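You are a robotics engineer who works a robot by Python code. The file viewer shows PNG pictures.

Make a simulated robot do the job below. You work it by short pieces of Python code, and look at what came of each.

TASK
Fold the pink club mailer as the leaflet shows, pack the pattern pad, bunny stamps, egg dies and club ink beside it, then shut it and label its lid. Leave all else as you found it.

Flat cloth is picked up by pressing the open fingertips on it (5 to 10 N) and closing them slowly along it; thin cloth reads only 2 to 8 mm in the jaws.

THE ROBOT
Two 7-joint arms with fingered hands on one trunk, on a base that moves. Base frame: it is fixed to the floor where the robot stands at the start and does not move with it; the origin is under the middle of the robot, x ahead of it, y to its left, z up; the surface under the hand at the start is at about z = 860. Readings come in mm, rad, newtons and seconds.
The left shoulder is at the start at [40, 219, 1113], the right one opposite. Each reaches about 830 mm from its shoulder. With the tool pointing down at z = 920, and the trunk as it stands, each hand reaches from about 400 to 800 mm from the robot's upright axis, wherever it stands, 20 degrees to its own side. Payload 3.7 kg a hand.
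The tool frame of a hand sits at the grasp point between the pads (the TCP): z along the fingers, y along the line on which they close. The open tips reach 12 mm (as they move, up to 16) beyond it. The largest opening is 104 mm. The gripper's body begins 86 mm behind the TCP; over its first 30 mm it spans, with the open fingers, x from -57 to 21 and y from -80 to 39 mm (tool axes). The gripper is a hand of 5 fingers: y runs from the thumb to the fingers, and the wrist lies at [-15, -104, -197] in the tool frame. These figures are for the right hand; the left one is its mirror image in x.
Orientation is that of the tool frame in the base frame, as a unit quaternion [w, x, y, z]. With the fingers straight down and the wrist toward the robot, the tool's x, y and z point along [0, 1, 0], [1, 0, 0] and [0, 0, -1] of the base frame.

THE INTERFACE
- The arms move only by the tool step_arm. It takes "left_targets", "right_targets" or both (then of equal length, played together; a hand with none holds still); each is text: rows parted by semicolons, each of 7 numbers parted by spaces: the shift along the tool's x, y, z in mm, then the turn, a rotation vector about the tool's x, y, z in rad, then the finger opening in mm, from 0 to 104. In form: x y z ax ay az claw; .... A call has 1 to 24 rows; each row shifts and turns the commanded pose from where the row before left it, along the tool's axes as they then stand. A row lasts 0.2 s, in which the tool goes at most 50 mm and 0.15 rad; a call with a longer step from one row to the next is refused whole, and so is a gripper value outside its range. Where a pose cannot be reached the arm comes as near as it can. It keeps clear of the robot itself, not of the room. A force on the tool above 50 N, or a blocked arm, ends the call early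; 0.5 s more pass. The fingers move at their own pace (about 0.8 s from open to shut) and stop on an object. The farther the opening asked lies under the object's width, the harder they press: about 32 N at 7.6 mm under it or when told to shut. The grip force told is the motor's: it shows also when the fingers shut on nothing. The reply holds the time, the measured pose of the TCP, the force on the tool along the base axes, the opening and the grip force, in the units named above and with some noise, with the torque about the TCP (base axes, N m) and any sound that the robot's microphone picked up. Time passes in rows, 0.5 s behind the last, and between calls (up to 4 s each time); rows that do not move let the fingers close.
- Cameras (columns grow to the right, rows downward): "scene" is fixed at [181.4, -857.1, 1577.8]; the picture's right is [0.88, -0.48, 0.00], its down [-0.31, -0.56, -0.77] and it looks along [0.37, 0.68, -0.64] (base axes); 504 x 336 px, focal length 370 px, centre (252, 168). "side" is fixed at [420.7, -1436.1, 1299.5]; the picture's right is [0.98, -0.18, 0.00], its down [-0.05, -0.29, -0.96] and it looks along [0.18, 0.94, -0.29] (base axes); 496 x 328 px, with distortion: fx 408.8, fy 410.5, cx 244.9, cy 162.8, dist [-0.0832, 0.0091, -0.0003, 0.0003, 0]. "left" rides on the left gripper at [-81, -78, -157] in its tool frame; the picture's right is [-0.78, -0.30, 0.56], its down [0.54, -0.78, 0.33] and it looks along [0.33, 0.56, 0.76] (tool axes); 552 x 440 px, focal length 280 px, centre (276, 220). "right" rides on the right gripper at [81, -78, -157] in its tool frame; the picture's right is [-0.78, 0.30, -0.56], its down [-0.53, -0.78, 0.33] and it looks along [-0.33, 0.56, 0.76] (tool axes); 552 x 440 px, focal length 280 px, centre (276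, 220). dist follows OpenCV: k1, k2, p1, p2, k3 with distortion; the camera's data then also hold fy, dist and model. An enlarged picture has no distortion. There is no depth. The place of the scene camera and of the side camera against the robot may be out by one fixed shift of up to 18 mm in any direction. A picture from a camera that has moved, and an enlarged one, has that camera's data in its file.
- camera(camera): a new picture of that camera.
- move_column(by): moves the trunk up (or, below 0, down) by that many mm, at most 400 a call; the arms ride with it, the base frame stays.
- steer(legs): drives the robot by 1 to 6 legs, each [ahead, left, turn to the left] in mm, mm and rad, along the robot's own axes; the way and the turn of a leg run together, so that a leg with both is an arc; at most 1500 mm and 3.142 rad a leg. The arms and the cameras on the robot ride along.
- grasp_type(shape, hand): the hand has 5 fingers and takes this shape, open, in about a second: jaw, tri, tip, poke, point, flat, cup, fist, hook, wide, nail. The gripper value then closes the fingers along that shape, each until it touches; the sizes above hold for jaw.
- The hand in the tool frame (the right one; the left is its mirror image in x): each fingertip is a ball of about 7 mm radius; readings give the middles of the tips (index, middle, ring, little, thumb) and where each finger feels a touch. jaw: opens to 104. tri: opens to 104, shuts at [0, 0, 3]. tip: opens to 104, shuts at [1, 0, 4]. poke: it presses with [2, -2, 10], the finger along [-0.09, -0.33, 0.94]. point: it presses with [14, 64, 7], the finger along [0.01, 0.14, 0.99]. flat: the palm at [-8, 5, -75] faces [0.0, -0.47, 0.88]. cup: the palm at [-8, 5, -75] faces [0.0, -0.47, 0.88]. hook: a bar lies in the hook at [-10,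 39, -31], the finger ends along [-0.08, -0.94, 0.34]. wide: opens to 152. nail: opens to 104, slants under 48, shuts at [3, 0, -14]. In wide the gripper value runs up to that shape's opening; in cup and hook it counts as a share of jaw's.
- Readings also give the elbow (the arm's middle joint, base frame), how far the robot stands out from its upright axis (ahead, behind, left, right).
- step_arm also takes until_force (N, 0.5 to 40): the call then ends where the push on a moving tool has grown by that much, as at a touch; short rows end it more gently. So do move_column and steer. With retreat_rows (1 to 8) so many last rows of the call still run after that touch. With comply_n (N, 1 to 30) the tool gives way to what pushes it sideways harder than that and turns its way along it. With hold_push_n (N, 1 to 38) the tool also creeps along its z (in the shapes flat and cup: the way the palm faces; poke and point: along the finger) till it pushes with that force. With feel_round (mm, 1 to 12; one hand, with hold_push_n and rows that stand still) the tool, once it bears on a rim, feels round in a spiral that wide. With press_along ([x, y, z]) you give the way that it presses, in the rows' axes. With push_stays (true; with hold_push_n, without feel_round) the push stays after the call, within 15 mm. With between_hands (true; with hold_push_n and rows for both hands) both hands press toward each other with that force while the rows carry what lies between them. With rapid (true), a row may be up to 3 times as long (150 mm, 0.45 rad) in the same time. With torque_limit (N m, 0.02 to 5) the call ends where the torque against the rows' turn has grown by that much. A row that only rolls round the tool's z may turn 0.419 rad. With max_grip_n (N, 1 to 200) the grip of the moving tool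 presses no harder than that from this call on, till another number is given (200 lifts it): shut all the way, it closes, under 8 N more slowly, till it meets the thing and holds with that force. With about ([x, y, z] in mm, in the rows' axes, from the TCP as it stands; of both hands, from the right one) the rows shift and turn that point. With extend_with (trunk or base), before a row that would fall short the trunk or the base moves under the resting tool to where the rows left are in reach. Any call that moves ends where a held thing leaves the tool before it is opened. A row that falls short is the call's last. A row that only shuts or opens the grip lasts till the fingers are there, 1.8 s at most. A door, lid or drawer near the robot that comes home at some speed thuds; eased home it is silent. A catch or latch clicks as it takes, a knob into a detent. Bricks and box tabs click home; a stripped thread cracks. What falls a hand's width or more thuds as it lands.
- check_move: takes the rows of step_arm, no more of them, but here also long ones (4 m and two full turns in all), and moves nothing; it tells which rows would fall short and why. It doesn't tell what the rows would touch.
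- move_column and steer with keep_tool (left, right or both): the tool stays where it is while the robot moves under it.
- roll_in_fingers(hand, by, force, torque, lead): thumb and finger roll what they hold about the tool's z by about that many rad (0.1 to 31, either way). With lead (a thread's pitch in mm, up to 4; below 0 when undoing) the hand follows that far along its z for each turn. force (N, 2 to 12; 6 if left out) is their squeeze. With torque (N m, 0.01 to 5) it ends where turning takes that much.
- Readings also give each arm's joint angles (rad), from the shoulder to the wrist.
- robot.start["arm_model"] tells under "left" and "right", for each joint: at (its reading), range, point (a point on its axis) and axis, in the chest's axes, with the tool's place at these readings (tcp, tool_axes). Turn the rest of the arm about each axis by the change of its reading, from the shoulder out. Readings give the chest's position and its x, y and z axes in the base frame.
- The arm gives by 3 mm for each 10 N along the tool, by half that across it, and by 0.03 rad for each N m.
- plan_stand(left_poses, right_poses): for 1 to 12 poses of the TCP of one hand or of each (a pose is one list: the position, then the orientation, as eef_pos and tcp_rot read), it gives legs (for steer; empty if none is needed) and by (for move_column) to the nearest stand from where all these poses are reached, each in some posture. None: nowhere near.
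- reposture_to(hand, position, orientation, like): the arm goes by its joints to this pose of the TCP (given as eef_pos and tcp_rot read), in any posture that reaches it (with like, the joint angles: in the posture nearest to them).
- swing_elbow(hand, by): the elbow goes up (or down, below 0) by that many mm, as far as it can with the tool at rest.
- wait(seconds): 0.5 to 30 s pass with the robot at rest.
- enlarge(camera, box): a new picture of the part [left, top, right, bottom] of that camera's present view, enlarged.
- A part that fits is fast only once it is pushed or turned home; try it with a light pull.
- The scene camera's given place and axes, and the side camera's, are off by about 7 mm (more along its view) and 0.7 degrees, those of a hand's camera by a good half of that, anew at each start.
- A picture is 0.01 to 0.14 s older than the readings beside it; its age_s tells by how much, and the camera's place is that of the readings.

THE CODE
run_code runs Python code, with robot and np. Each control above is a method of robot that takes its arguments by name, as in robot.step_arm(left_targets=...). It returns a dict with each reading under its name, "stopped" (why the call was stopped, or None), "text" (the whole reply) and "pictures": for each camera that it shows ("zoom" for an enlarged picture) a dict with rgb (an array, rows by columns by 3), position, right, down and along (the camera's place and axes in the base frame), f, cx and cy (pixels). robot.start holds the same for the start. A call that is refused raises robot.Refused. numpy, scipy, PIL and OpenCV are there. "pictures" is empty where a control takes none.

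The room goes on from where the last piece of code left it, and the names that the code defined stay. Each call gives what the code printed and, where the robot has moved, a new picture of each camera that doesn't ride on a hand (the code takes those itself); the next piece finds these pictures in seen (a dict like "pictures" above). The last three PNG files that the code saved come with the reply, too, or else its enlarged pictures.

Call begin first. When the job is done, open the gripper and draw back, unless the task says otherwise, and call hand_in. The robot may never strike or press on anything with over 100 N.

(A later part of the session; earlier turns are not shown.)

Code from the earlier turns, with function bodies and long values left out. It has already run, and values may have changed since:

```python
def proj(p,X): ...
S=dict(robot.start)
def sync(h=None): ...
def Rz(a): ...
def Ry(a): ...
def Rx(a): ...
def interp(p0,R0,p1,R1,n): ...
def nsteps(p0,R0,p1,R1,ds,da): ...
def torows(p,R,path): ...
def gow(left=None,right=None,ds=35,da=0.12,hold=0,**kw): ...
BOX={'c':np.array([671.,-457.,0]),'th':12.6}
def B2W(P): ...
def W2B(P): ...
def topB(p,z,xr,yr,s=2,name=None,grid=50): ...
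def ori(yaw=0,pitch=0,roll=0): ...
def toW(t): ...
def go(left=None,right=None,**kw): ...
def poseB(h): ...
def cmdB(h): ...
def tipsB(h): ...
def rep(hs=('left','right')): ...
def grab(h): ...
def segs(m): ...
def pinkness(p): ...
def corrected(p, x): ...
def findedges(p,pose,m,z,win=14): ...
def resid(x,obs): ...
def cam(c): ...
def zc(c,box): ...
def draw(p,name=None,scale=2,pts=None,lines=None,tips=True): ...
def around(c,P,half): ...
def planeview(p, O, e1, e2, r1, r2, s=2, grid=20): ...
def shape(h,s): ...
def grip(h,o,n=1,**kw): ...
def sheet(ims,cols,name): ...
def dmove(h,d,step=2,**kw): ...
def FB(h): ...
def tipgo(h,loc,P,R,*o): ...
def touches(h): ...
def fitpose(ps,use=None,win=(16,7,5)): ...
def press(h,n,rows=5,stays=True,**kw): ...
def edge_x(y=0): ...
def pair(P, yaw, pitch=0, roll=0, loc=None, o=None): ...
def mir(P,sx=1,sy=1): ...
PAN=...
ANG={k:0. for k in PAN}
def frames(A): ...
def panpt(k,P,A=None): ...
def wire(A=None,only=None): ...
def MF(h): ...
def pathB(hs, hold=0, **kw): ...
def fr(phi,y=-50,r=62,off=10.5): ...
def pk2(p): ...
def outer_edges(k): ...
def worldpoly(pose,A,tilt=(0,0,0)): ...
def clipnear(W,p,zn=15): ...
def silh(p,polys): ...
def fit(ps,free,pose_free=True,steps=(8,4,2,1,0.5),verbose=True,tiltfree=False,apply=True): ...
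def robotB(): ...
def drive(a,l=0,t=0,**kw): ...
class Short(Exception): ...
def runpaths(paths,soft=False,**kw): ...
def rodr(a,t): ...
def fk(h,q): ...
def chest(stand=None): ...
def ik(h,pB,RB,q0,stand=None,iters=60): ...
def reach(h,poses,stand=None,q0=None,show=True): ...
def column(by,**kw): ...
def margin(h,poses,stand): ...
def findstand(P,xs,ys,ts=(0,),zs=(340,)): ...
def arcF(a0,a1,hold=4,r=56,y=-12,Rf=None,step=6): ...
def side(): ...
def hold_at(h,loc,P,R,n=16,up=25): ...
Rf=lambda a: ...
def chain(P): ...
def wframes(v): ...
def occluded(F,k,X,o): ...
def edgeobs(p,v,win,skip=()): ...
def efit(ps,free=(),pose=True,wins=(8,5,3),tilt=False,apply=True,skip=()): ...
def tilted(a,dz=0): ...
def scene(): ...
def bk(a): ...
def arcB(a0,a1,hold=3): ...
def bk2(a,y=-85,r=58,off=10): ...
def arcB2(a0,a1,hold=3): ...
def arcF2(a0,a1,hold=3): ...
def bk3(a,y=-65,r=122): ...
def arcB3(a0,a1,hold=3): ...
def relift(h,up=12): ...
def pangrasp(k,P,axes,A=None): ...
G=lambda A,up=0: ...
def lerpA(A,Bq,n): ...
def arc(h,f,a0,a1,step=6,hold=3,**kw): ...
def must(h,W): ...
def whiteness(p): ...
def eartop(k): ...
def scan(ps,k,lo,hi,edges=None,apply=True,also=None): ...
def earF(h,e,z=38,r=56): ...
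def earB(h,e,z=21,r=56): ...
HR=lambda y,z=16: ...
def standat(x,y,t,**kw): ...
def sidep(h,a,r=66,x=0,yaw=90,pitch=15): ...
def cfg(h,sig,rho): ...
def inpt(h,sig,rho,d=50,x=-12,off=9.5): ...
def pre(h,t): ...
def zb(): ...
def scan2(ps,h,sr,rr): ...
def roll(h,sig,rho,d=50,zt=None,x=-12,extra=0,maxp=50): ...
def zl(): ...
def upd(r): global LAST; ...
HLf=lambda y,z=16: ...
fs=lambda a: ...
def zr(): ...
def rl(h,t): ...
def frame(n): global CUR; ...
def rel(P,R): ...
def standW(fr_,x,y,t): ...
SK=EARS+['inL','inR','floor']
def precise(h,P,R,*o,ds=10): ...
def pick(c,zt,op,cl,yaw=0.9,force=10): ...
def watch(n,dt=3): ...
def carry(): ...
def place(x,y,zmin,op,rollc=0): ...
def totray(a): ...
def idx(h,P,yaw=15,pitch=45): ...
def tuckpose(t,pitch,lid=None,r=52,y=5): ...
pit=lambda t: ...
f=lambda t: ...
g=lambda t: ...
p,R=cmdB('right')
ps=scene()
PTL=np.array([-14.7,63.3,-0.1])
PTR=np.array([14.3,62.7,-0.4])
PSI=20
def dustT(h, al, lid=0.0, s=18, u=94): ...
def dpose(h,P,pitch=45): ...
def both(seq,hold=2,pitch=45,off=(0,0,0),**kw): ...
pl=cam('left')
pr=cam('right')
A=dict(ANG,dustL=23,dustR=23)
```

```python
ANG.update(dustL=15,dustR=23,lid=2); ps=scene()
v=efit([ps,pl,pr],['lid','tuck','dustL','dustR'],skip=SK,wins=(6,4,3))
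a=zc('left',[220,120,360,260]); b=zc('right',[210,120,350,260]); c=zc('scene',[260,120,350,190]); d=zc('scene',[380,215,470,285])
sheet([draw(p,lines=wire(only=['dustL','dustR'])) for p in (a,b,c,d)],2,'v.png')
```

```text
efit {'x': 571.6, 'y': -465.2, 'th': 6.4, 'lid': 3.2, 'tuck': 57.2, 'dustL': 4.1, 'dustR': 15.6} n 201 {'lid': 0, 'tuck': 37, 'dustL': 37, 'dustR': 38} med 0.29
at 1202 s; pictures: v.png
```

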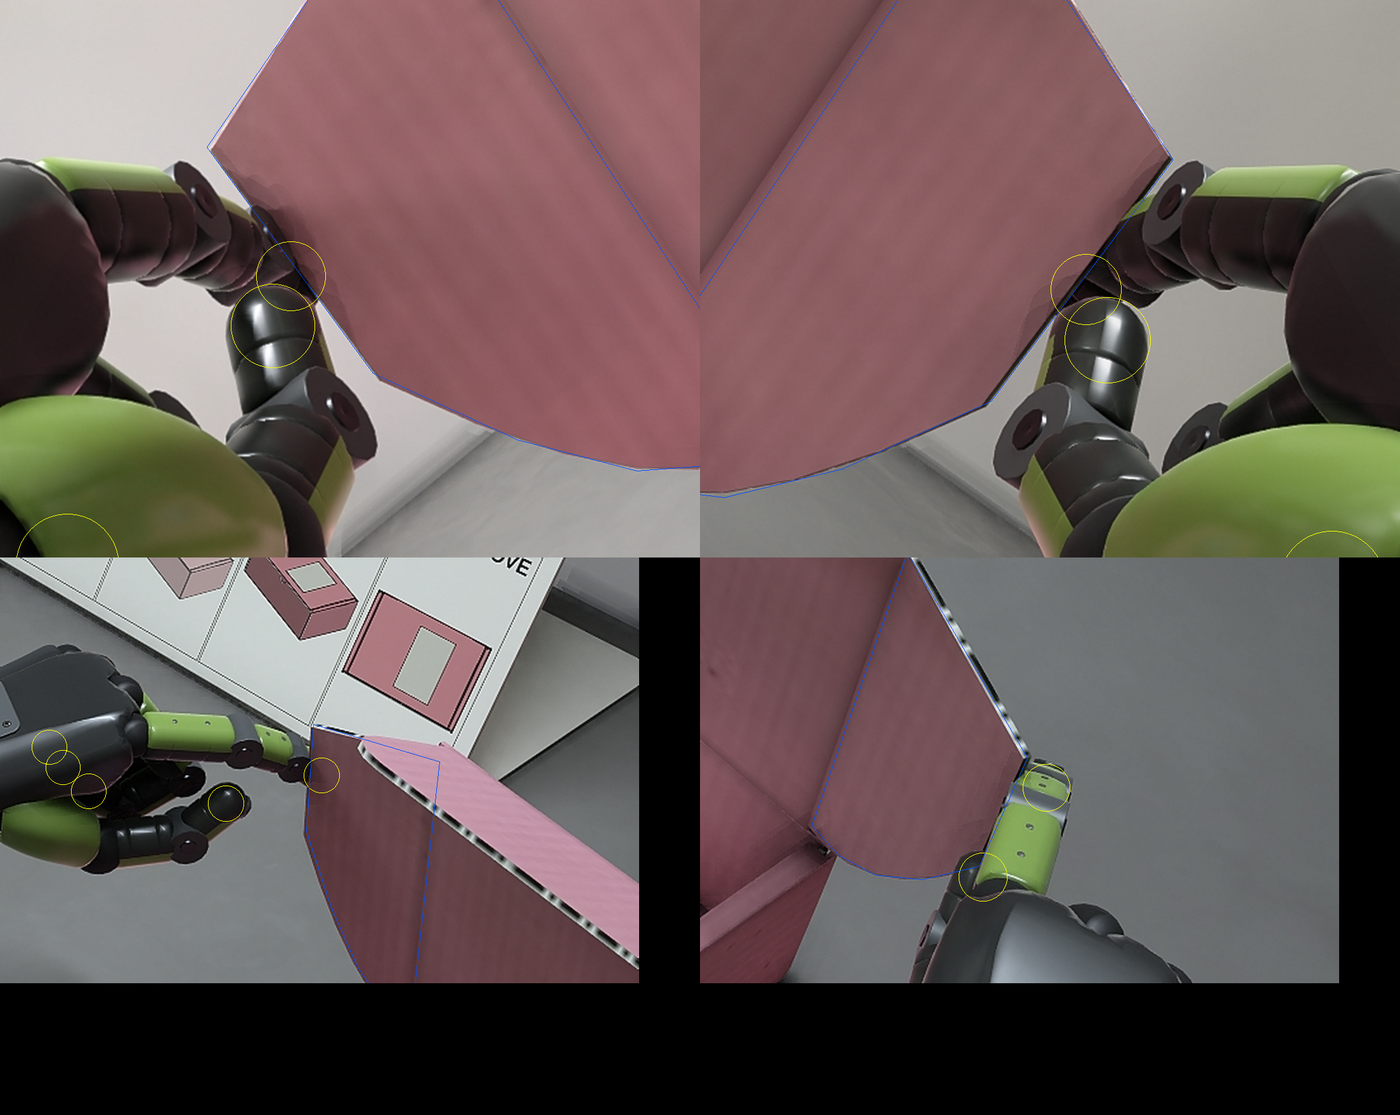

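```python
both([(a,0) for a in (20,15,10,5)],hold=0)
go(left=dpose('left',dustT('left',2)+[0,7,0]),right=dpose('right',dustT('right',2)+[0,-7,0]),ds=3,hold=2); sync()
ps=scene(); pl=cam('left'); pr=cam('right'); ANG.update(dustL=2,dustR=4,lid=0.5)
v=efit([ps,pl,pr],['lid','tuck','dustL','dustR'],skip=SK,wins=(6,4,3))
def both(seq,hold=2,pitch=45,off=(0,0,0),inw=0,**kw):
    return pathB({h:[dpose(h,dustT(h,*q)+np.array(off)+[0,-sg*inw,0],pitch) for q in seq] for h,sg in (('left',1),('right',-1))},hold=hold,**kw)
go(left=dpose('left',dustT('left',2,0,27)+[0,7,0]),right=dpose('right',dustT('right',2,0,25)+[0,-7,0]),ds=3,hold=1)
go(left=dpose('left',dustT('left',2,0,27)+[0,0,0]),right=dpose('right',dustT('right',2,0,25)+[0,0,0]),ds=1.5,hold=2); rep()
both([(a,0,25) for a in (4,6,8,10,12)],inw=2.5); rep()
```

```text
efit {'x': 571.6, 'y': -464.6, 'th': 6.6, 'lid': -1.2, 'tuck': 58.1, 'dustL': -0.4, 'dustR': 7.1} n 194 {'lid': 0, 'tuck': 14, 'dustL': 40, 'dustR': 43} med 0.42
left tcp [ 67.9 202.4 124.1] err [-0.5  0.9  0.5] ang 0.3 F [-0.4 -0.3  0.3] w 0.1 g 0.1
right tcp [  68.2 -201.8  123.7] err [ 1.2 -0.1 -0.1] ang 0.3 F [0.6 0.2 1.1] w 0.1 g 0.1
  >> left_mean force: [-0.04, -0.13, -0.24] | right_mean force: [0.21, -0.38, -0.2]
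left tcp [ 54.5 199.7 123.1] err [-1.   1.2 -0.5] ang 0.3 F [ 1.4  0.7 -0.5] w 96.1 g 0.1
right tcp [  56.1 -198.4  124.1] err [ 0.2 -0.5  0.3] ang 0.4 F [-0.1 -1.1 -0.1] w 0.1 g 0.1
  >> left_mean force: [0.03, 0.45, 0.11] | left_touch: [[-19.3, 58.7, -21.0], -, -, -, -] | right_mean force: [0.64, -0.34, 0.12] | right_touch: [[19.9, 54.6, -30.6], -, -, -, -]
at 1210 s; pictures: scene, side, 1015_zoom.png
```

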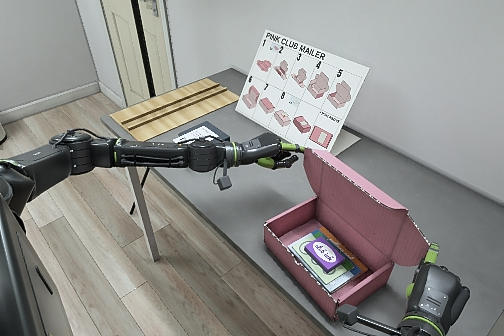

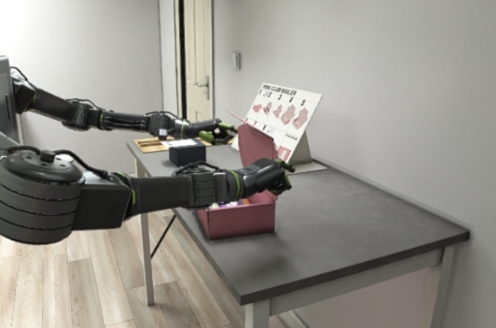

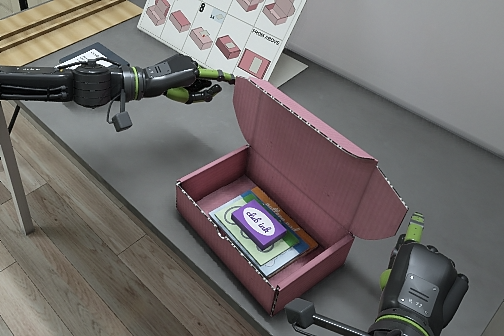

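```python
both([(a,0,25) for a in (14,16,18,20)],inw=4); rep()
both([(a,0,24) for a in (23,26,29,32,35)],inw=4); rep()
ps=scene(); pl=cam('left'); pr=cam('right')
scan([ps,pl,pr],'dustL',-20,60); scan([ps,pl,pr],'dustR',-20,60)
v=efit([ps,pl,pr],['lid','tuck','dustL','dustR'],skip=SK,wins=(6,4,3))
sheet([draw(p,lines=wire(only=['lid','tuck','dustL','dustR','rimL','rimR'])) for p in (pl,pr)],2,'v.png')
```

```text
left tcp [ 47.7 198.9 124. ] err [0.8 4.5 0.3] ang 0.4 F [1.2 3.1 0.3] w 96.1 g 0.0
right tcp [  47.5 -196.1  124.4] err [ 0.2 -2.2  0.5] ang 0.5 F [-0.  -3.5 -0.8] w 96.0 g 0.0
  >> left_mean force: [0.24, 3.9, -0.08] | left_touch: [[-18.7, 58.6, -21.7], -, -, -, -] | right_mean force: [0.5, -3.77, -0.04] | right_touch: [[18.7, 55.5, -34.7], -, -, -, -]
left tcp [ 30.6 192.  124.3] err [-0.6  5.   0.6] ang 0.7 F [-0.   4.8 -0.1] w 0.2 g 0.0
right tcp [  32.8 -189.4  125.1] err [ 1.2 -2.9  1.2] ang 0.6 F [-0.9 -4.4  0.1] w 96.0 g 0.1
  >> left_mean force: [-0.37, 5.93, 0.25] | left_touch: [[-19.0, 59.6, -23.8], -, -, -, -] | right_mean force: [-0.15, -4.59, 0.54] | right_touch: [[19.2, 53.8, -35.1], -, -, -, [20.2, 36.7, -20.7]]
scan dustL [(-20.0, 27.0), (-15.0, 27.0), (-14.0, 26.9)] median 17.9
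scan dustR [(20.0, 14.4), (29.0, 14.4), (19.0, 14.3)] median 11.6
efit {'x': 563.7, 'y': -468.4, 'th': 7.1, 'lid': -0.1, 'tuck': 57.5, 'dustL': -16.9, 'dustR': 32.6} n 165 {'lid': 0, 'tuck': 22, 'dustL': 19, 'dustR': 39} med 0.39
at 1213 s; pictures: scene, side, v.png
```

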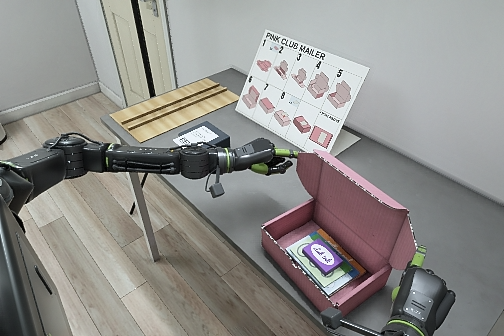

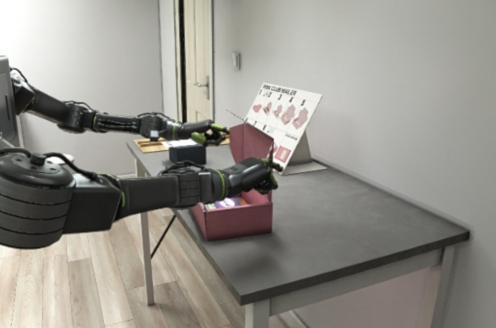

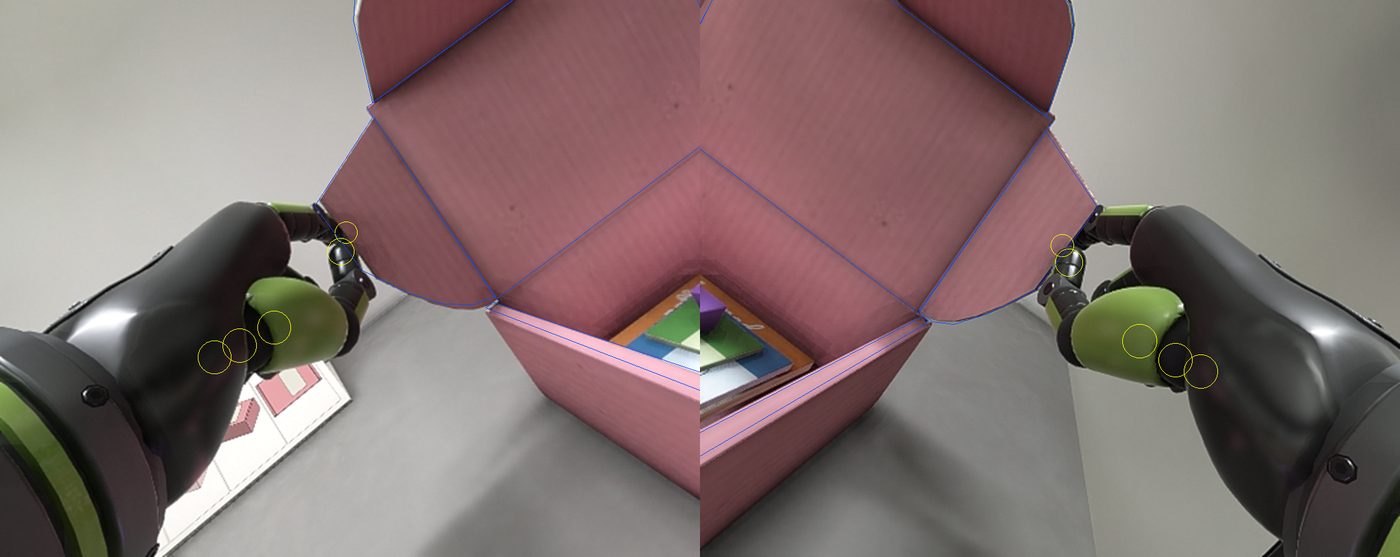

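```python
BOX['c']=np.array([569,-466.5,0]); BOX['th']=6.8
for d0 in (8,18,28):
    ANG.update(dustL=d0,dustR=33,lid=2); v=efit([ps,pl,pr],['lid','tuck','dustL','dustR'],skip=SK,wins=(6,4,3),apply=False)
ANG.update(dustL=18,dustR=33,lid=2); v=efit([ps,pl,pr],['lid','tuck','dustL','dustR'],skip=SK,wins=(6,4,3))
a=zc('scene',[245,130,440,320]); c=zc('scene',[260,120,350,190]); d=zc('scene',[370,215,460,285])
sheet([draw(p,lines=wire(only=['dustL','dustR','front','sideR','sideL','lid'])) for p in (a,c,d)],2,'v.png'); print(tipsB('left')[0],tipsB('right')[0])
```

```text
efit {'x': 563.7, 'y': -468.4, 'th': 7.2, 'lid': 0.1, 'tuck': 56.9, 'dustL': 21.0, 'dustR': 32.5} n 177 {'lid': 0, 'tuck': 18, 'dustL': 37, 'dustR': 36} med 0.36
efit {'x': 563.7, 'y': -468.4, 'th': 7.2, 'lid': 0.1, 'tuck': 56.9, 'dustL': 20.8, 'dustR': 32.5} n 175 {'lid': 0, 'tuck': 17, 'dustL': 37, 'dustR': 36} med 0.37
efit {'x': 563.7, 'y': -468.5, 'th': 7.2, 'lid': 0.1, 'tuck': 57.0, 'dustL': 20.8, 'dustR': 32.5} n 174 {'lid': 0, 'tuck': 16, 'dustL': 37, 'dustR': 36} med 0.35
efit {'x': 563.7, 'y': -468.4, 'th': 7.2, 'lid': 0.1, 'tuck': 56.9, 'dustL': 20.8, 'dustR': 32.5} n 175 {'lid': 0, 'tuck': 17, 'dustL': 37, 'dustR': 36} med 0.37
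[ 79.1 166.  170.9] [  76.7 -160.2  168.9]
at 1213 s; pictures: v.png
```

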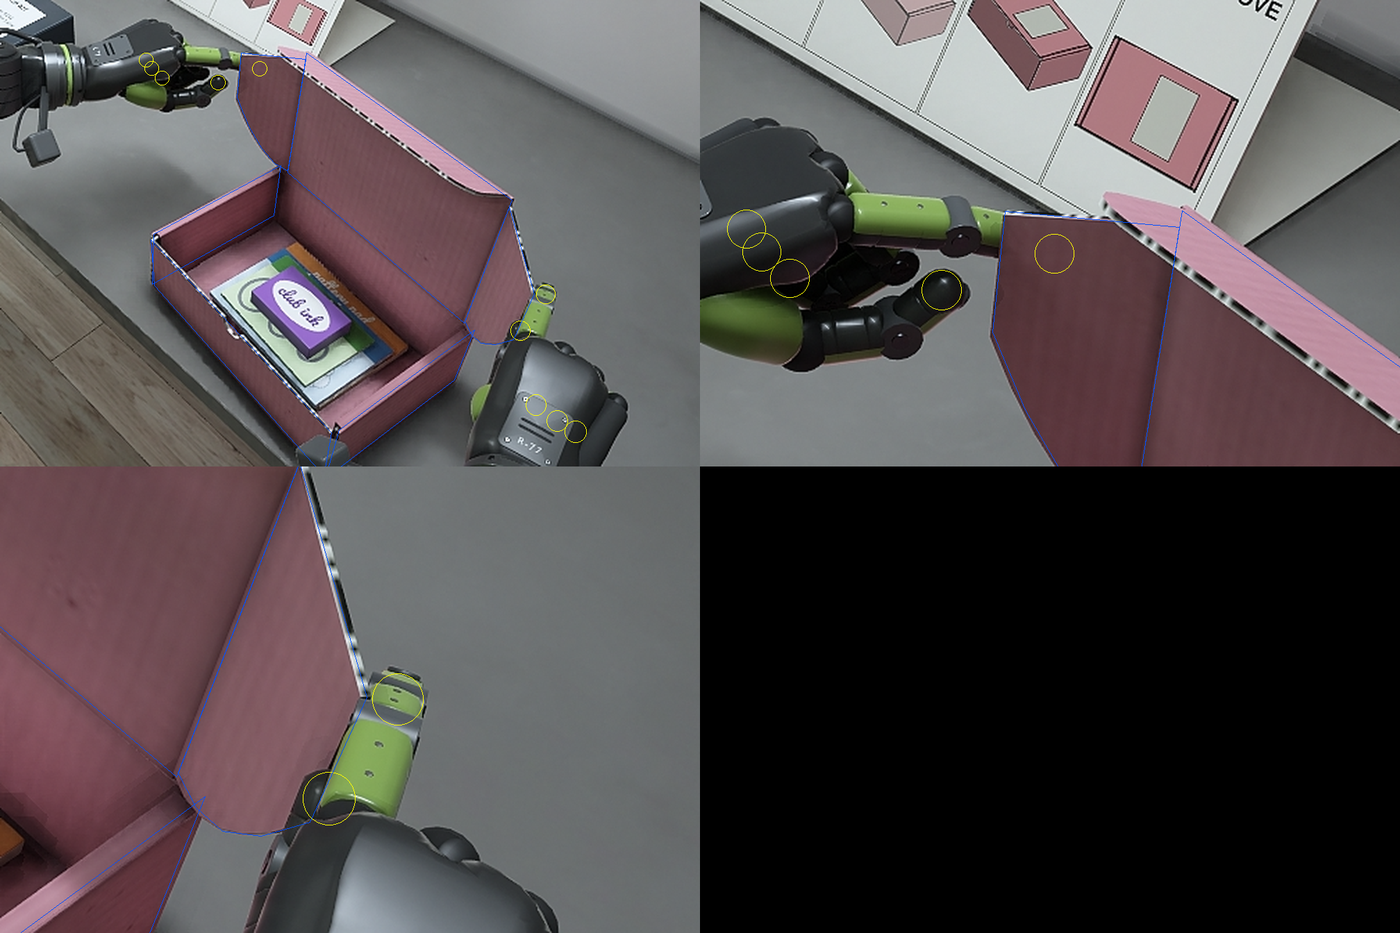

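```python
SS={'left':27,'right':29}
def both2(als,hold=2,inw=3,lid=0,**kw):
    return pathB({h:[dpose(h,dustT(h,a,lid,SS[h])+[0,-sg*inw,0]) for a in als] for h,sg in (('left',1),('right',-1))},hold=hold,**kw)
for h in SS: print(cmdB(h)[0], dpose(h,dustT(h,27,0,SS[h]))[0])
def refit(free=('lid','tuck','dustL','dustR'),wins=(8,5,3),show=True,**A):
    global ps,pl,pr
    ps=scene(); pl=cam('left'); pr=cam('right'); ANG.update(A)
    efit([ps,pl,pr],list(free),skip=SK,wins=wins)
    if show: sheet([draw(p,lines=wire(only=['lid','tuck','dustL','dustR','rimL','rimR','front'])) for p in (pl,pr)],2,'v.png')
both2([30,33,36,39,42,45],inw=4.5); rep()
refit(dustL=40,dustR=48,show=False)
both2([48,52,56,60],inw=3.5); rep()
refit(dustL=57,dustR=62)
```

```text
[ 41.5 189.6 123.7] [ 41.6 194.6 123.7]
[  38.  -184.   123.9] [  44.  -193.4  123.9]
left tcp [ 25.2 181.4 122.9] err [-0.2  3.  -0.8] ang 0.7 F [0.3 3.3 1.1] w 0.2 g 0.1
right tcp [  26.8 -178.8  124.8] err [-1.  -1.7  0.9] ang 0.2 F [ 0.7 -2.   0.6] w 0.0 g 0.0
  >> left_mean force: [-0.65, 2.91, -0.06] | left_touch: [[-20.2, 56.7, -26.0], -, -, -, -] | right_mean force: [0.67, -2.49, 0.63] | right_touch: [[20.1, 55.1, -36.3], -, -, -, -]
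efit {'x': 564.2, 'y': -471.0, 'th': 7.2, 'lid': -0.3, 'tuck': 57.3, 'dustL': 42.6, 'dustR': 48.9} n 184 {'lid': 0, 'tuck': 24, 'dustL': 37, 'dustR': 35} med 0.46
left tcp [ 13.5 166.6 123.1] err [-1.8  0.5 -0.6] ang 0.7 F [-0.2  2.4 -0.8] w 95.9 g 0.0
right tcp [  16.4 -166.4  123.8] err [-1.2 -1.6 -0.1] ang 0.2 F [ 0.4 -3.   0.4] w 96.2 g 0.0
  >> left_mean force: [-0.6, 2.34, -0.37] | left_touch: [[-20.4, 56.9, -27.4], -, -, -, -] | right_mean force: [0.17, -1.82, 0.98] | right_touch: [[19.5, 53.8, -36.1], -, -, -, -]
efit {'x': 564.9, 'y': -470.8, 'th': 6.8, 'lid': -0.1, 'tuck': 57.7, 'dustL': 59.5, 'dustR': 60.0} n 182 {'lid': 0, 'tuck': 30, 'dustL': 39, 'dustR': 19} med 0.45
at 1217 s; pictures: scene, side, v.png
```

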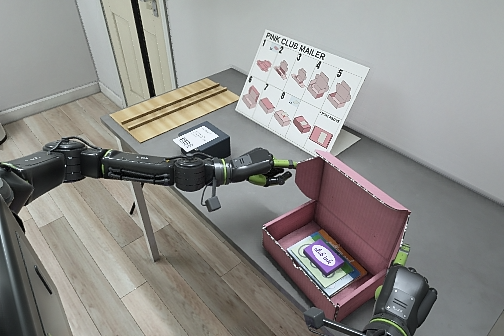

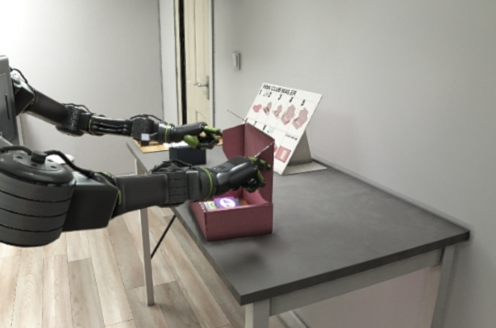

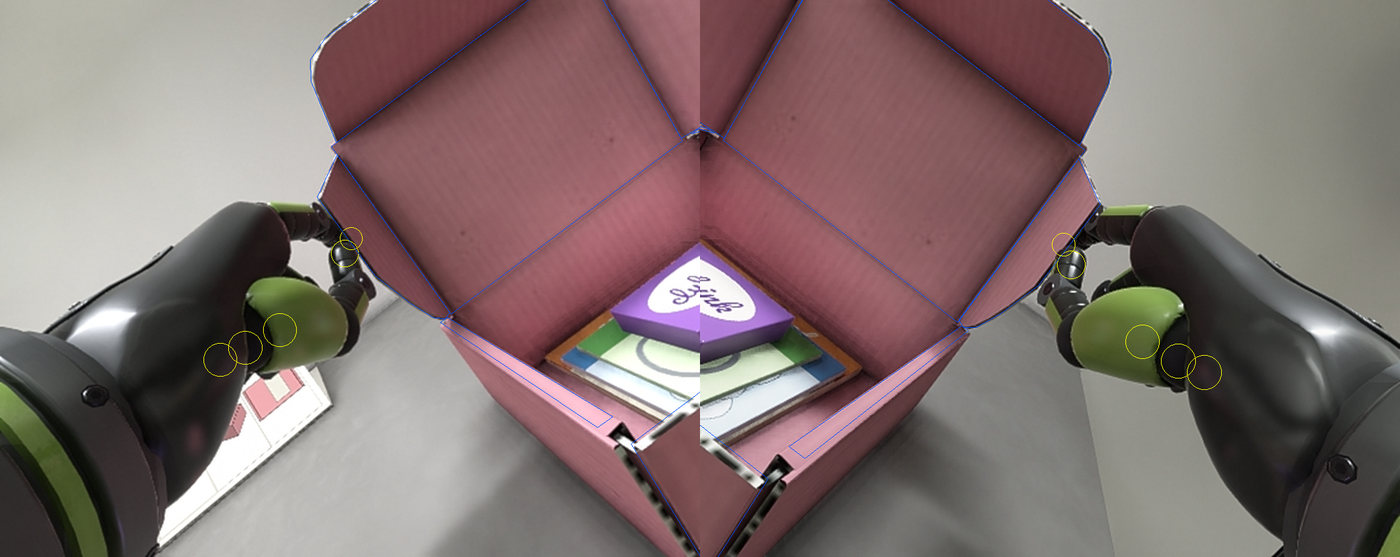

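```python
both2([64,68,72,76,80,83],inw=2.5); rep()
refit(dustL=83,dustR=83,show=False)
both2([78,72,66,60,54,48],inw=0,hold=0)
go(left=dpose('left',dustT('left',48,0,22)+[0,10,0]),right=dpose('right',dustT('right',48,0,22)+[0,-10,0]),ds=4,hold=2); rep()
ps=scene(); pl=cam('left'); pr=cam('right')
refit(dustL=52,dustR=52)
```

```text
left tcp [  7.8 152.1 123.8] err [-0.2  2.9  0. ] ang 0.7 F [0.6 2.7 1.1] w 95.9 g 0.0
right tcp [  10.1 -151.4  123.2] err [-0.2 -3.1 -0.8] ang 0.6 F [ 0.4 -3.3  0.2] w 0.2 g 0.0
  >> left_mean force: [-0.3, 2.64, -0.02] | left_touch: [[-18.1, 63.4, -0.7], -, -, -, -] | right_mean force: [0.51, -3.78, 0.19] | right_touch: [[18.5, 66.7, 3.9], -, -, -, -]
efit {'x': 564.1, 'y': -470.6, 'th': 6.7, 'lid': 0.0, 'tuck': 57.8, 'dustL': 77.5, 'dustR': 79.5} n 165 {'lid': 0, 'tuck': 34, 'dustL': 38, 'dustR': 17} med 0.58
left tcp [ 17.2 194.6 123.3] err [-1.2  2.4 -0.4] ang 0.2 F [-1.3 -0.5  0. ] w 95.9 g 0.0
right tcp [  18.4 -192.1  123.6] err [-0.4 -0.5 -0.3] ang 0.3 F [-0.2 -0.9  0.6] w 0.2 g 0.1
  >> left_mean force: [0.43, 0.25, -0.06] | right_mean force: [0.05, -0.29, 0.18]
efit {'x': 563.2, 'y': -470.6, 'th': 6.6, 'lid': 0.5, 'tuck': 57.9, 'dustL': 46.6, 'dustR': 49.4} n 190 {'lid': 0, 'tuck': 25, 'dustL': 40, 'dustR': 32} med 0.34
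at 1222 s; pictures: scene, side, v.png
```

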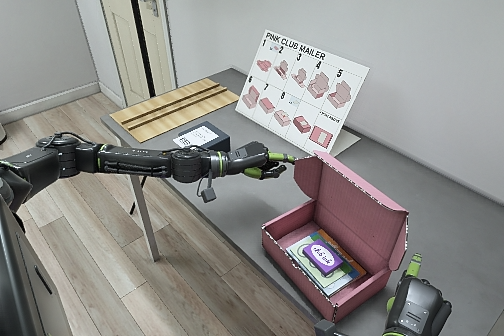

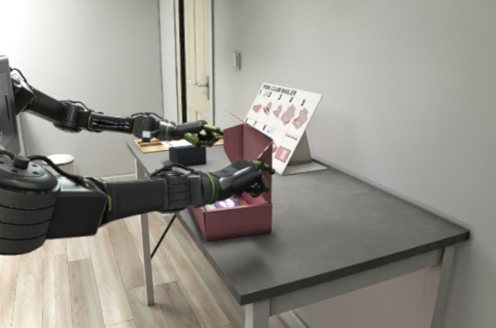

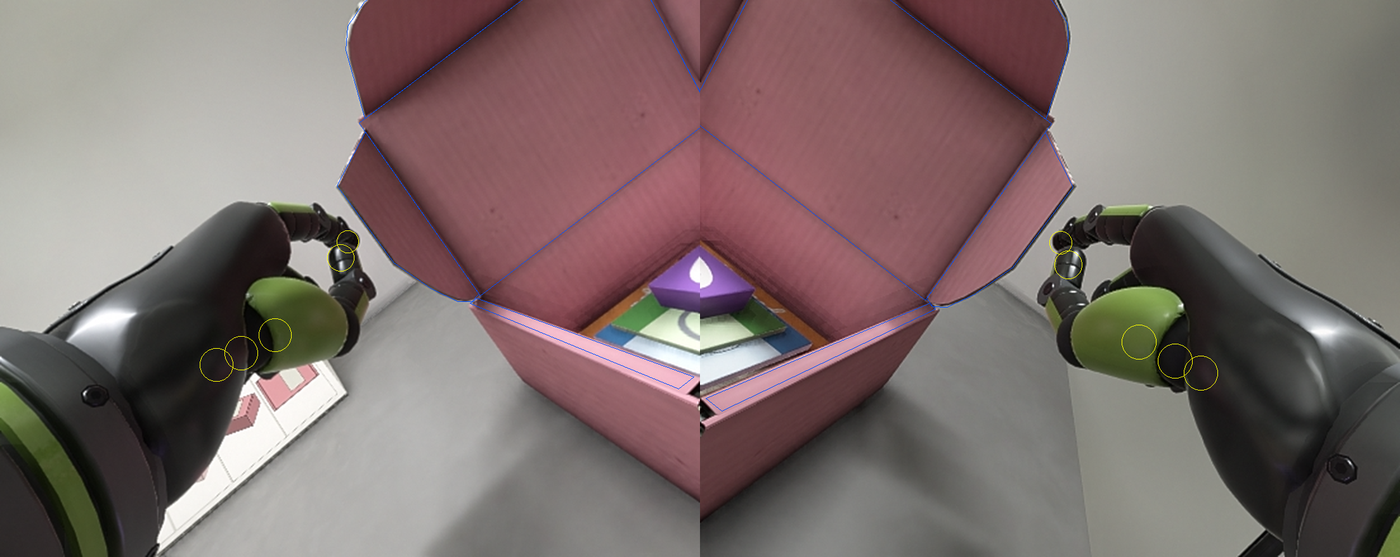

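```python
sync()
SS={'left':14,'right':14}
go(left=dpose('left',dustT('left',47,0,14)+[2,6,0]),right=dpose('right',dustT('right',49,0,14)+[2,-6,0]),ds=4,hold=1)
both2([49],inw=0,hold=0); both2([53,57,61,65],inw=1.5,hold=0); both2([69,73,77,81,85,89,93],inw=3.5); rep()
refit(dustL=92,dustR=92,wins=(6,4,3)); print(tipsB('left')[0],tipsB('right')[0])
```

```text
left tcp [ -5.5 142.5 123.6] err [ 0.3  1.1 -0.2] ang 0.3 F [ 0.4  2.2 -0.1] w 95.9 g 0.1
right tcp [  -3.3 -140.3  124.5] err [2.  0.4 0.5] ang 0.4 F [ 0.8 -2.1  0.2] w 96.1 g 0.0
  >> left_mean force: [-0.3, 2.85, -0.67] | left_touch: [[-18.1, 68.0, 5.6], -, -, -, -] | right_mean force: [0.41, -2.4, 0.37] | right_touch: [[18.4, 68.6, 5.0], -, -, -, -]
efit {'x': 562.3, 'y': -469.5, 'th': 6.8, 'lid': 0.8, 'tuck': 57.6, 'dustL': 97.9, 'dustR': 96.6} n 199 {'lid': 0, 'tuck': 40, 'dustL': 46, 'dustR': 33} med 0.61
[ 32.2 113.5 167.7] [  34.  -112.7  168.8]
at 1227 s; pictures: scene, side, v.png
```

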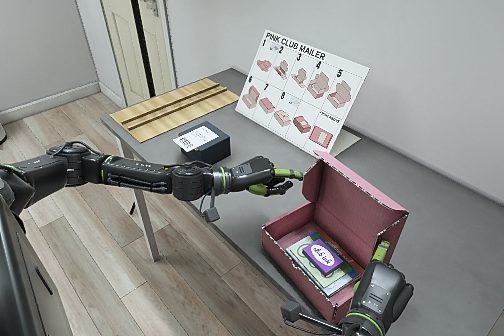

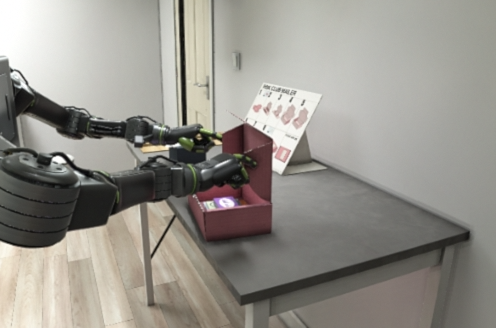

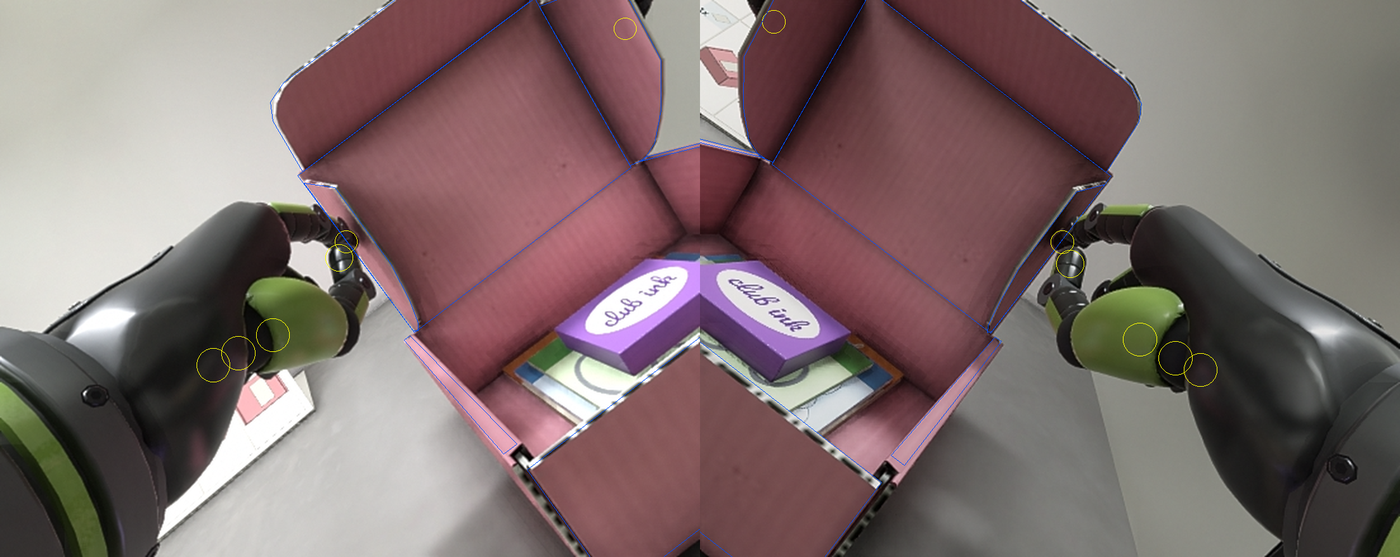

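```python
def tipcmd(h):
    p,R=cmdB(h); return p+R@(PTL if h=='left' else PTR)
H0=panpt('lid',[152,0,1.5]); T0={h:tipcmd(h) for h in ('left','right')}; L0=ANG['lid']; print(H0,T0)
def lidrot(h,phi,out=0):
    d=T0[h]-H0; P=H0+Ry(-(phi-L0))@d; P[1]+=out*(1 if h=='left' else -1); return P
print(lidrot('left',25),lidrot('left',52))
pth=lambda phi: float(np.interp(phi,[0,52],[45,35]))
pathB({h:[dpose(h,lidrot(h,a),pth(a)) for a in np.arange(3,22,2)] for h in T0},hold=2); rep()
refit(free=('lid','tuck','dustL','dustR'),lid=20,wins=(8,5,3))
```

```text
[79.2  0.  74.5] {'left': array([ 32.4, 110.9, 168.6]), 'right': array([  31.6, -113.5,  168.6])}
[ -2.1 110.9 141.1] [-23.5 110.9  97. ]
left tcp [-36.1 139.7 104.5] err [ 1.  -1.4 -0.6] ang 0.2 F [0.1 0.3 0.3] w 0.0 g 0.0
right tcp [ -37.6 -142.9  105.8] err [-0.3  0.1  0.8] ang 0.1 F [0.6 0.7 0.2] w 0.3 g 0.0
  >> left_mean force: [0.16, -0.32, 0.12] | right_mean force: [-0.25, 0.24, 0.12]
efit {'x': 562.2, 'y': -470.1, 'th': 6.8, 'lid': 7.3, 'tuck': 56.0, 'dustL': 85.8, 'dustR': 84.5} n 139 {'lid': 0, 'tuck': 27, 'dustL': 13, 'dustR': 15} med 0.56
at 1229 s; pictures: scene, side, v.png
```

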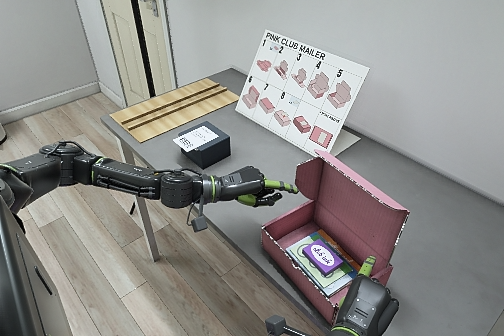

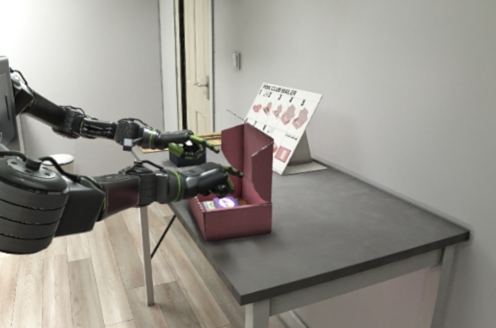

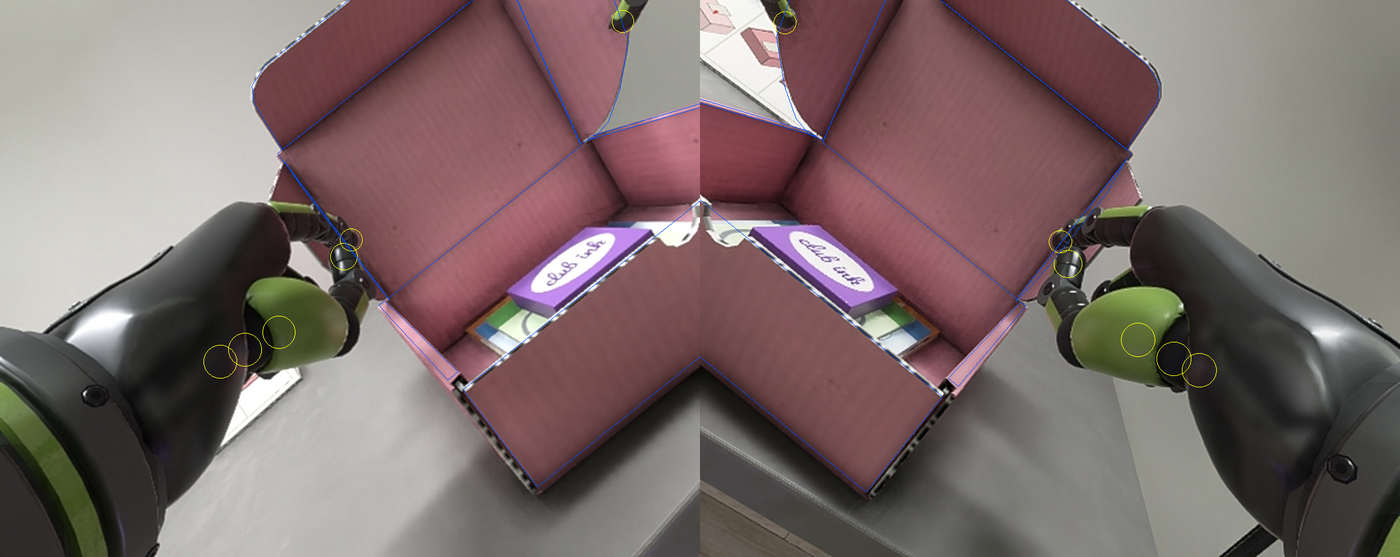

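```python
dm=lambda h,d: (cmdB(h)[0]+np.array(d,float),cmdB(h)[1])
go(left=dm('left',[-35,0,10]),right=dm('right',[-35,0,10]),ds=8); go(left=dm('left',[0,70,10]),right=dm('right',[0,-70,10]),ds=15,hold=2)
ps=scene(); pl=cam('left'); pr=cam('right')
refit(lid=5,dustL=68,dustR=68)
a=zc('left',[330,150,470,290]); b=zc('right',[90,150,230,290])
print(proj(pl,B2W(np.array([79,112,76.]))),proj(pr,B2W(np.array([79,-112,76.]))))
```

```text
efit {'x': 562.1, 'y': -469.8, 'th': 6.7, 'lid': -0.5, 'tuck': 58.3, 'dustL': 68.0, 'dustR': 68.2} n 231 {'lid': 0, 'tuck': 36, 'dustL': 39, 'dustR': 22} med 0.65
[350.4 206.5] [205.3 206.9]
at 1232 s; pictures: scene, side, v.png
```

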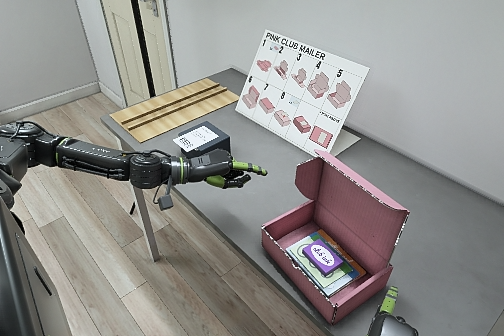

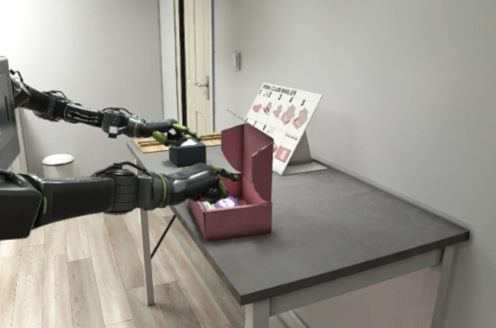

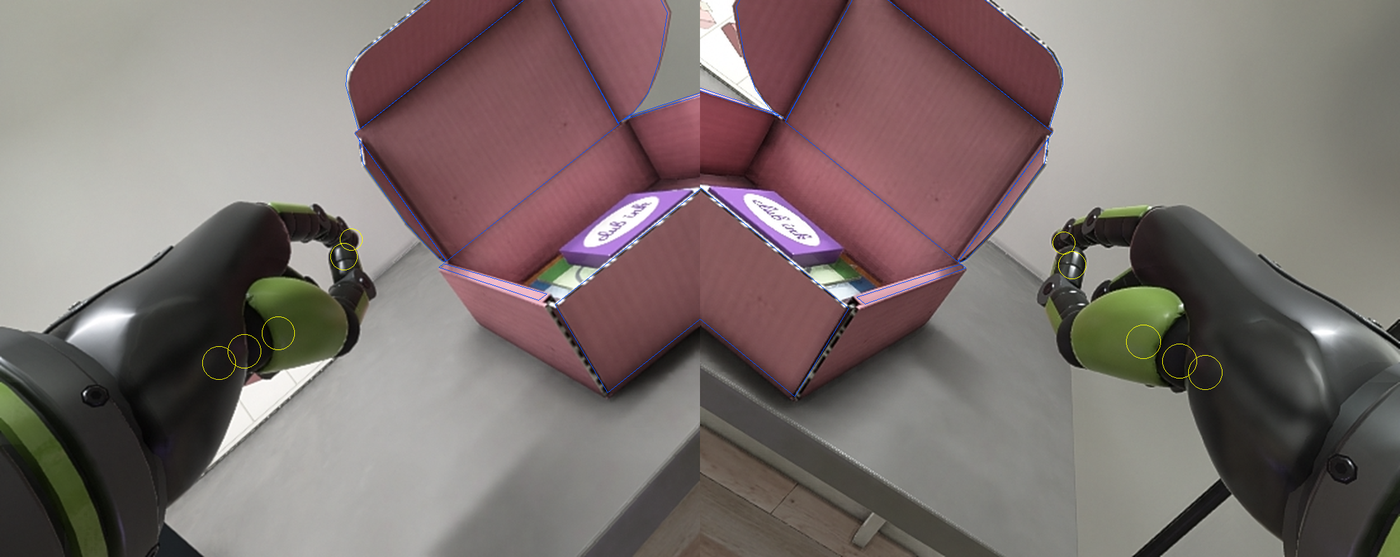

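```python
def seg(a,b,r,n=4): return [(*(np.array(a,float)+(np.array(b,float)-a)*t),r) for t in np.linspace(0,1,n)]
HP=np.array(seg((14,60,-17),(13,52,-43),8.5,3)+seg((13,52,-43),(12,34,-80),9.5)+seg((18,31,-27),(20,8,-30),8.5,3)+seg((20,8,-30),(18,-13,-51),9.5,3)+seg((18,-13,-51),(8,-42,-85),17)
  +seg((-8,37,-40),(-9,10,-35),9,3)+seg((-25,34,-43),(-25,7,-41),9,3)+seg((-42,27,-50),(-39,5,-48),9,3)+seg((-8,37,-40),(-8,32,-80),9,3)+seg((-44,27,-50),(-47,22,-85),10,3)
  +seg((-40,10,-90),(-30,-50,-125),18)+seg((-15,-50,-130),(-15,-104,-197),38)+[(81,-78,-157,24)])
def polydist(P2,poly):
    poly=np.array(poly,float); d=np.full(len(P2),1e9); ins=np.zeros(len(P2),bool)
    for a,b in zip(poly,np.roll(poly,-1,0)):
        e=b-a; t=np.clip((P2-a)@e/(e@e),0,1); d=np.minimum(d,np.linalg.norm(P2-a-t[:,None]*e,axis=1))
        ins^=((a[1]>P2[:,1])!=(b[1]>P2[:,1]))&(P2[:,0]<a[0]+(P2[:,1]-a[1])*e[0]/(e[1] if e[1] else 1e-9))
    return np.where(ins,0,d)
def clear(h,pose,A,H=None,keys=('front','back','lid','tuck','dustL','dustR','sideL','sideR','rimL','rimR'),F=None):
    H=HP if H is None else H; L=H[:,:3]*([-1,1,1] if h=='left' else [1,1,1]); W=L@pose[1].T+pose[0]; F=F or frames(A); out={}
    for k in keys:
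        Q=(W-F[k][1])@F[k][0]; d=np.hypot(polydist(Q[:,:2],PAN[k][3]),Q[:,2]-1.5)-H[:,3]-1.5; out[k]=(round(float(d.min()),1),int(d.argmin()))
    out['table']=(round(float((W[:,2]-H[:,3]).min()),1),0); return out
def hori(h,yaw,pitch,roll):
    sg=1 if h=='left' else -1
    return ori(-sg*yaw,pitch,0)@Rz(-sg*roll)
print('left y axis for roll +45',hori('left',0,45,45)[:,1], hori('right',0,45,45)[:,1])
res=[]
FS={phi:frames(dict(ANG,lid=phi,dustL=94,dustR=94)) for phi in (0,25,50)}
for yaw in (20,30,40,50,60,70):
  for pitch in (35,45,55,65,75):
    for roll in (-90,-75,-60,-45,-30,30,45,60,75,90):
        R=hori('right',yaw,pitch,roll); n=R.T@np.array([0.07,1,0]); nail=n@[5,4.7,5.7]
        if nail>5.3: continue
        c=99; poses=[]
        for phi,F in FS.items():
            T=F['dustR'][0]@np.array([152+108,-154,1.5-8.25])+F['dustR'][1]; po=tipgo('right',PTR,T,R); poses.append(po)
            cc=clear('right',po,None,H=HP[1:],F=F); c=min(c,min(v[0] for v in cc.values()))
        res.append((round(c,1),yaw,pitch,roll,round(nail,1),n.round(2).tolist(),poses))
res.sort(key=lambda t:-t[0])
for r_ in res[:25]: print(r_[:6],round(margin('right',r_[6],None),2))
```

```text
left y axis for roll +45 [0.5 0.7 0.5] [ 0.5 -0.7  0.5]
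(25.6, 70, 65, -75, np.float64(5.1), [-0.32, 0.37, 0.87]) -0.62
(24.8, 70, 65, -90, np.float64(4.2), [-0.41, 0.28, 0.87]) -0.49
(24.1, 60, 65, -90, np.float64(4.8), [-0.38, 0.44, 0.82]) -0.17
(23.9, 70, 55, -60, np.float64(5.2), [-0.34, 0.52, 0.79]) -0.26
(23.0, 70, 55, -75, np.float64(4.1), [-0.46, 0.41, 0.79]) -1.01
(22.6, 50, 65, -90, np.float64(5.2), [-0.34, 0.59, 0.74]) -0.02
(22.4, 60, 55, -75, np.float64(4.9), [-0.39, 0.56, 0.74]) -0.19
(20.8, 70, 45, -60, np.float64(4.3), [-0.45, 0.58, 0.68]) -0.26
(20.3, 60, 45, -60, np.float64(5.3), [-0.33, 0.7, 0.64]) -0.82
(20.2, 50, 55, -90, np.float64(4.2), [-0.47, 0.59, 0.66]) -0.08
(19.9, 60, 55, -90, np.float64(3.7), [-0.52, 0.44, 0.74]) -0.19
(19.4, 60, 45, -75, np.float64(3.9), [-0.5, 0.59, 0.64]) -0.89
(18.4, 50, 45, -75, np.float64(4.6), [-0.4, 0.72, 0.57]) -0.05
(18.3, 40, 55, -90, np.float64(4.6), [-0.4, 0.72, 0.57]) -0.63
(18.1, 70, 35, -45, np.float64(4.9), [-0.36, 0.75, 0.55]) -0.18
(17.1, 70, 35, -60, np.float64(3.4), [-0.55, 0.63, 0.55]) -0.27
(16.9, 60, 35, -60, np.float64(4.4), [-0.42, 0.75, 0.52]) -0.14
(16.8, 70, 75, 90, np.float64(5.3), [0.25, -0.28, 0.93]) 0.69
(16.7, 40, 45, -75, np.float64(5.2), [-0.29, 0.82, 0.49]) 0.26
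(16.5, 70, 45, -75, np.float64(3.0), [-0.59, 0.44, 0.68]) -0.58
(16.1, 70, 55, -90, np.float64(3.0), [-0.55, 0.28, 0.79]) -0.83
(16.0, 50, 35, -60, np.float64(5.2), [-0.28, 0.84, 0.47]) 0.04
(15.8, 30, 55, -90, np.float64(4.9), [-0.32, 0.83, 0.46]) 0.4
(15.8, 40, 45, -90, np.float64(3.7), [-0.49, 0.72, 0.49]) 0.15
(15.1, 50, 35, -75, np.float64(3.7), [-0.49, 0.74, 0.47]) -0.09
at 1232 s; pictures: none, as the robot has not moved
```

```python
k=0
for r_ in res:
    if r_[3]>0 and r_[0]>5:
        print(r_[:6],round(margin('right',r_[6],None),2)); k+=1
        if k>24: break
```

```text
(16.8, 70, 75, 90, np.float64(5.3), [0.25, -0.28, 0.93]) 0.69
(12.6, 60, 75, 90, np.float64(4.1), [0.23, -0.44, 0.87]) 0.59
(11.9, 60, 65, 90, np.float64(4.5), [0.38, -0.44, 0.82]) 0.51
(9.5, 50, 65, 75, np.float64(4.3), [0.48, -0.48, 0.74]) 0.58
(8.9, 50, 55, 75, np.float64(4.7), [0.6, -0.45, 0.66]) 0.5
(8.7, 50, 45, 75, np.float64(4.8), [0.71, -0.42, 0.57]) 0.45
(8.6, 50, 65, 90, np.float64(3.1), [0.34, -0.59, 0.74]) 0.5
(8.2, 40, 55, 60, np.float64(4.8), [0.71, -0.42, 0.57]) 0.56
(8.0, 60, 55, 90, np.float64(4.7), [0.52, -0.44, 0.74]) 0.46
(7.6, 30, 45, 45, np.float64(5.2), [0.87, -0.31, 0.4]) 0.53
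(7.6, 30, 55, 45, np.float64(5.0), [0.82, -0.36, 0.46]) 0.63
(7.6, 50, 75, 90, np.float64(2.7), [0.21, -0.59, 0.78]) 0.54
(7.5, 40, 35, 60, np.float64(5.0), [0.85, -0.34, 0.4]) 0.46
(7.5, 40, 45, 60, np.float64(5.0), [0.79, -0.38, 0.49]) 0.49
(7.3, 60, 75, 75, np.float64(4.9), [0.34, -0.36, 0.87]) 0.74
(6.6, 20, 55, 30, np.float64(5.3), [0.91, -0.26, 0.33]) 0.69
(6.6, 40, 65, 75, np.float64(3.0), [0.47, -0.62, 0.63]) 0.6
(6.4, 30, 35, 45, np.float64(5.2), [0.91, -0.26, 0.32]) 0.47
(6.3, 40, 55, 75, np.float64(3.3), [0.57, -0.59, 0.57]) 0.53
(6.0, 20, 55, 45, np.float64(3.7), [0.81, -0.48, 0.33]) 0.61
(6.0, 30, 55, 60, np.float64(3.5), [0.69, -0.56, 0.46]) 0.61
(5.6, 30, 45, 60, np.float64(3.6), [0.76, -0.52, 0.4]) 0.49
(5.5, 20, 55, 60, np.float64(2.0), [0.66, -0.68, 0.33]) 0.38
(5.4, 30, 55, 75, np.float64(1.9), [0.53, -0.72, 0.46]) 0.41
(5.3, 30, 65, 75, np.float64(1.6), [0.44, -0.74, 0.51]) 0.53
at 1232 s; pictures: none, as the robot has not moved
```

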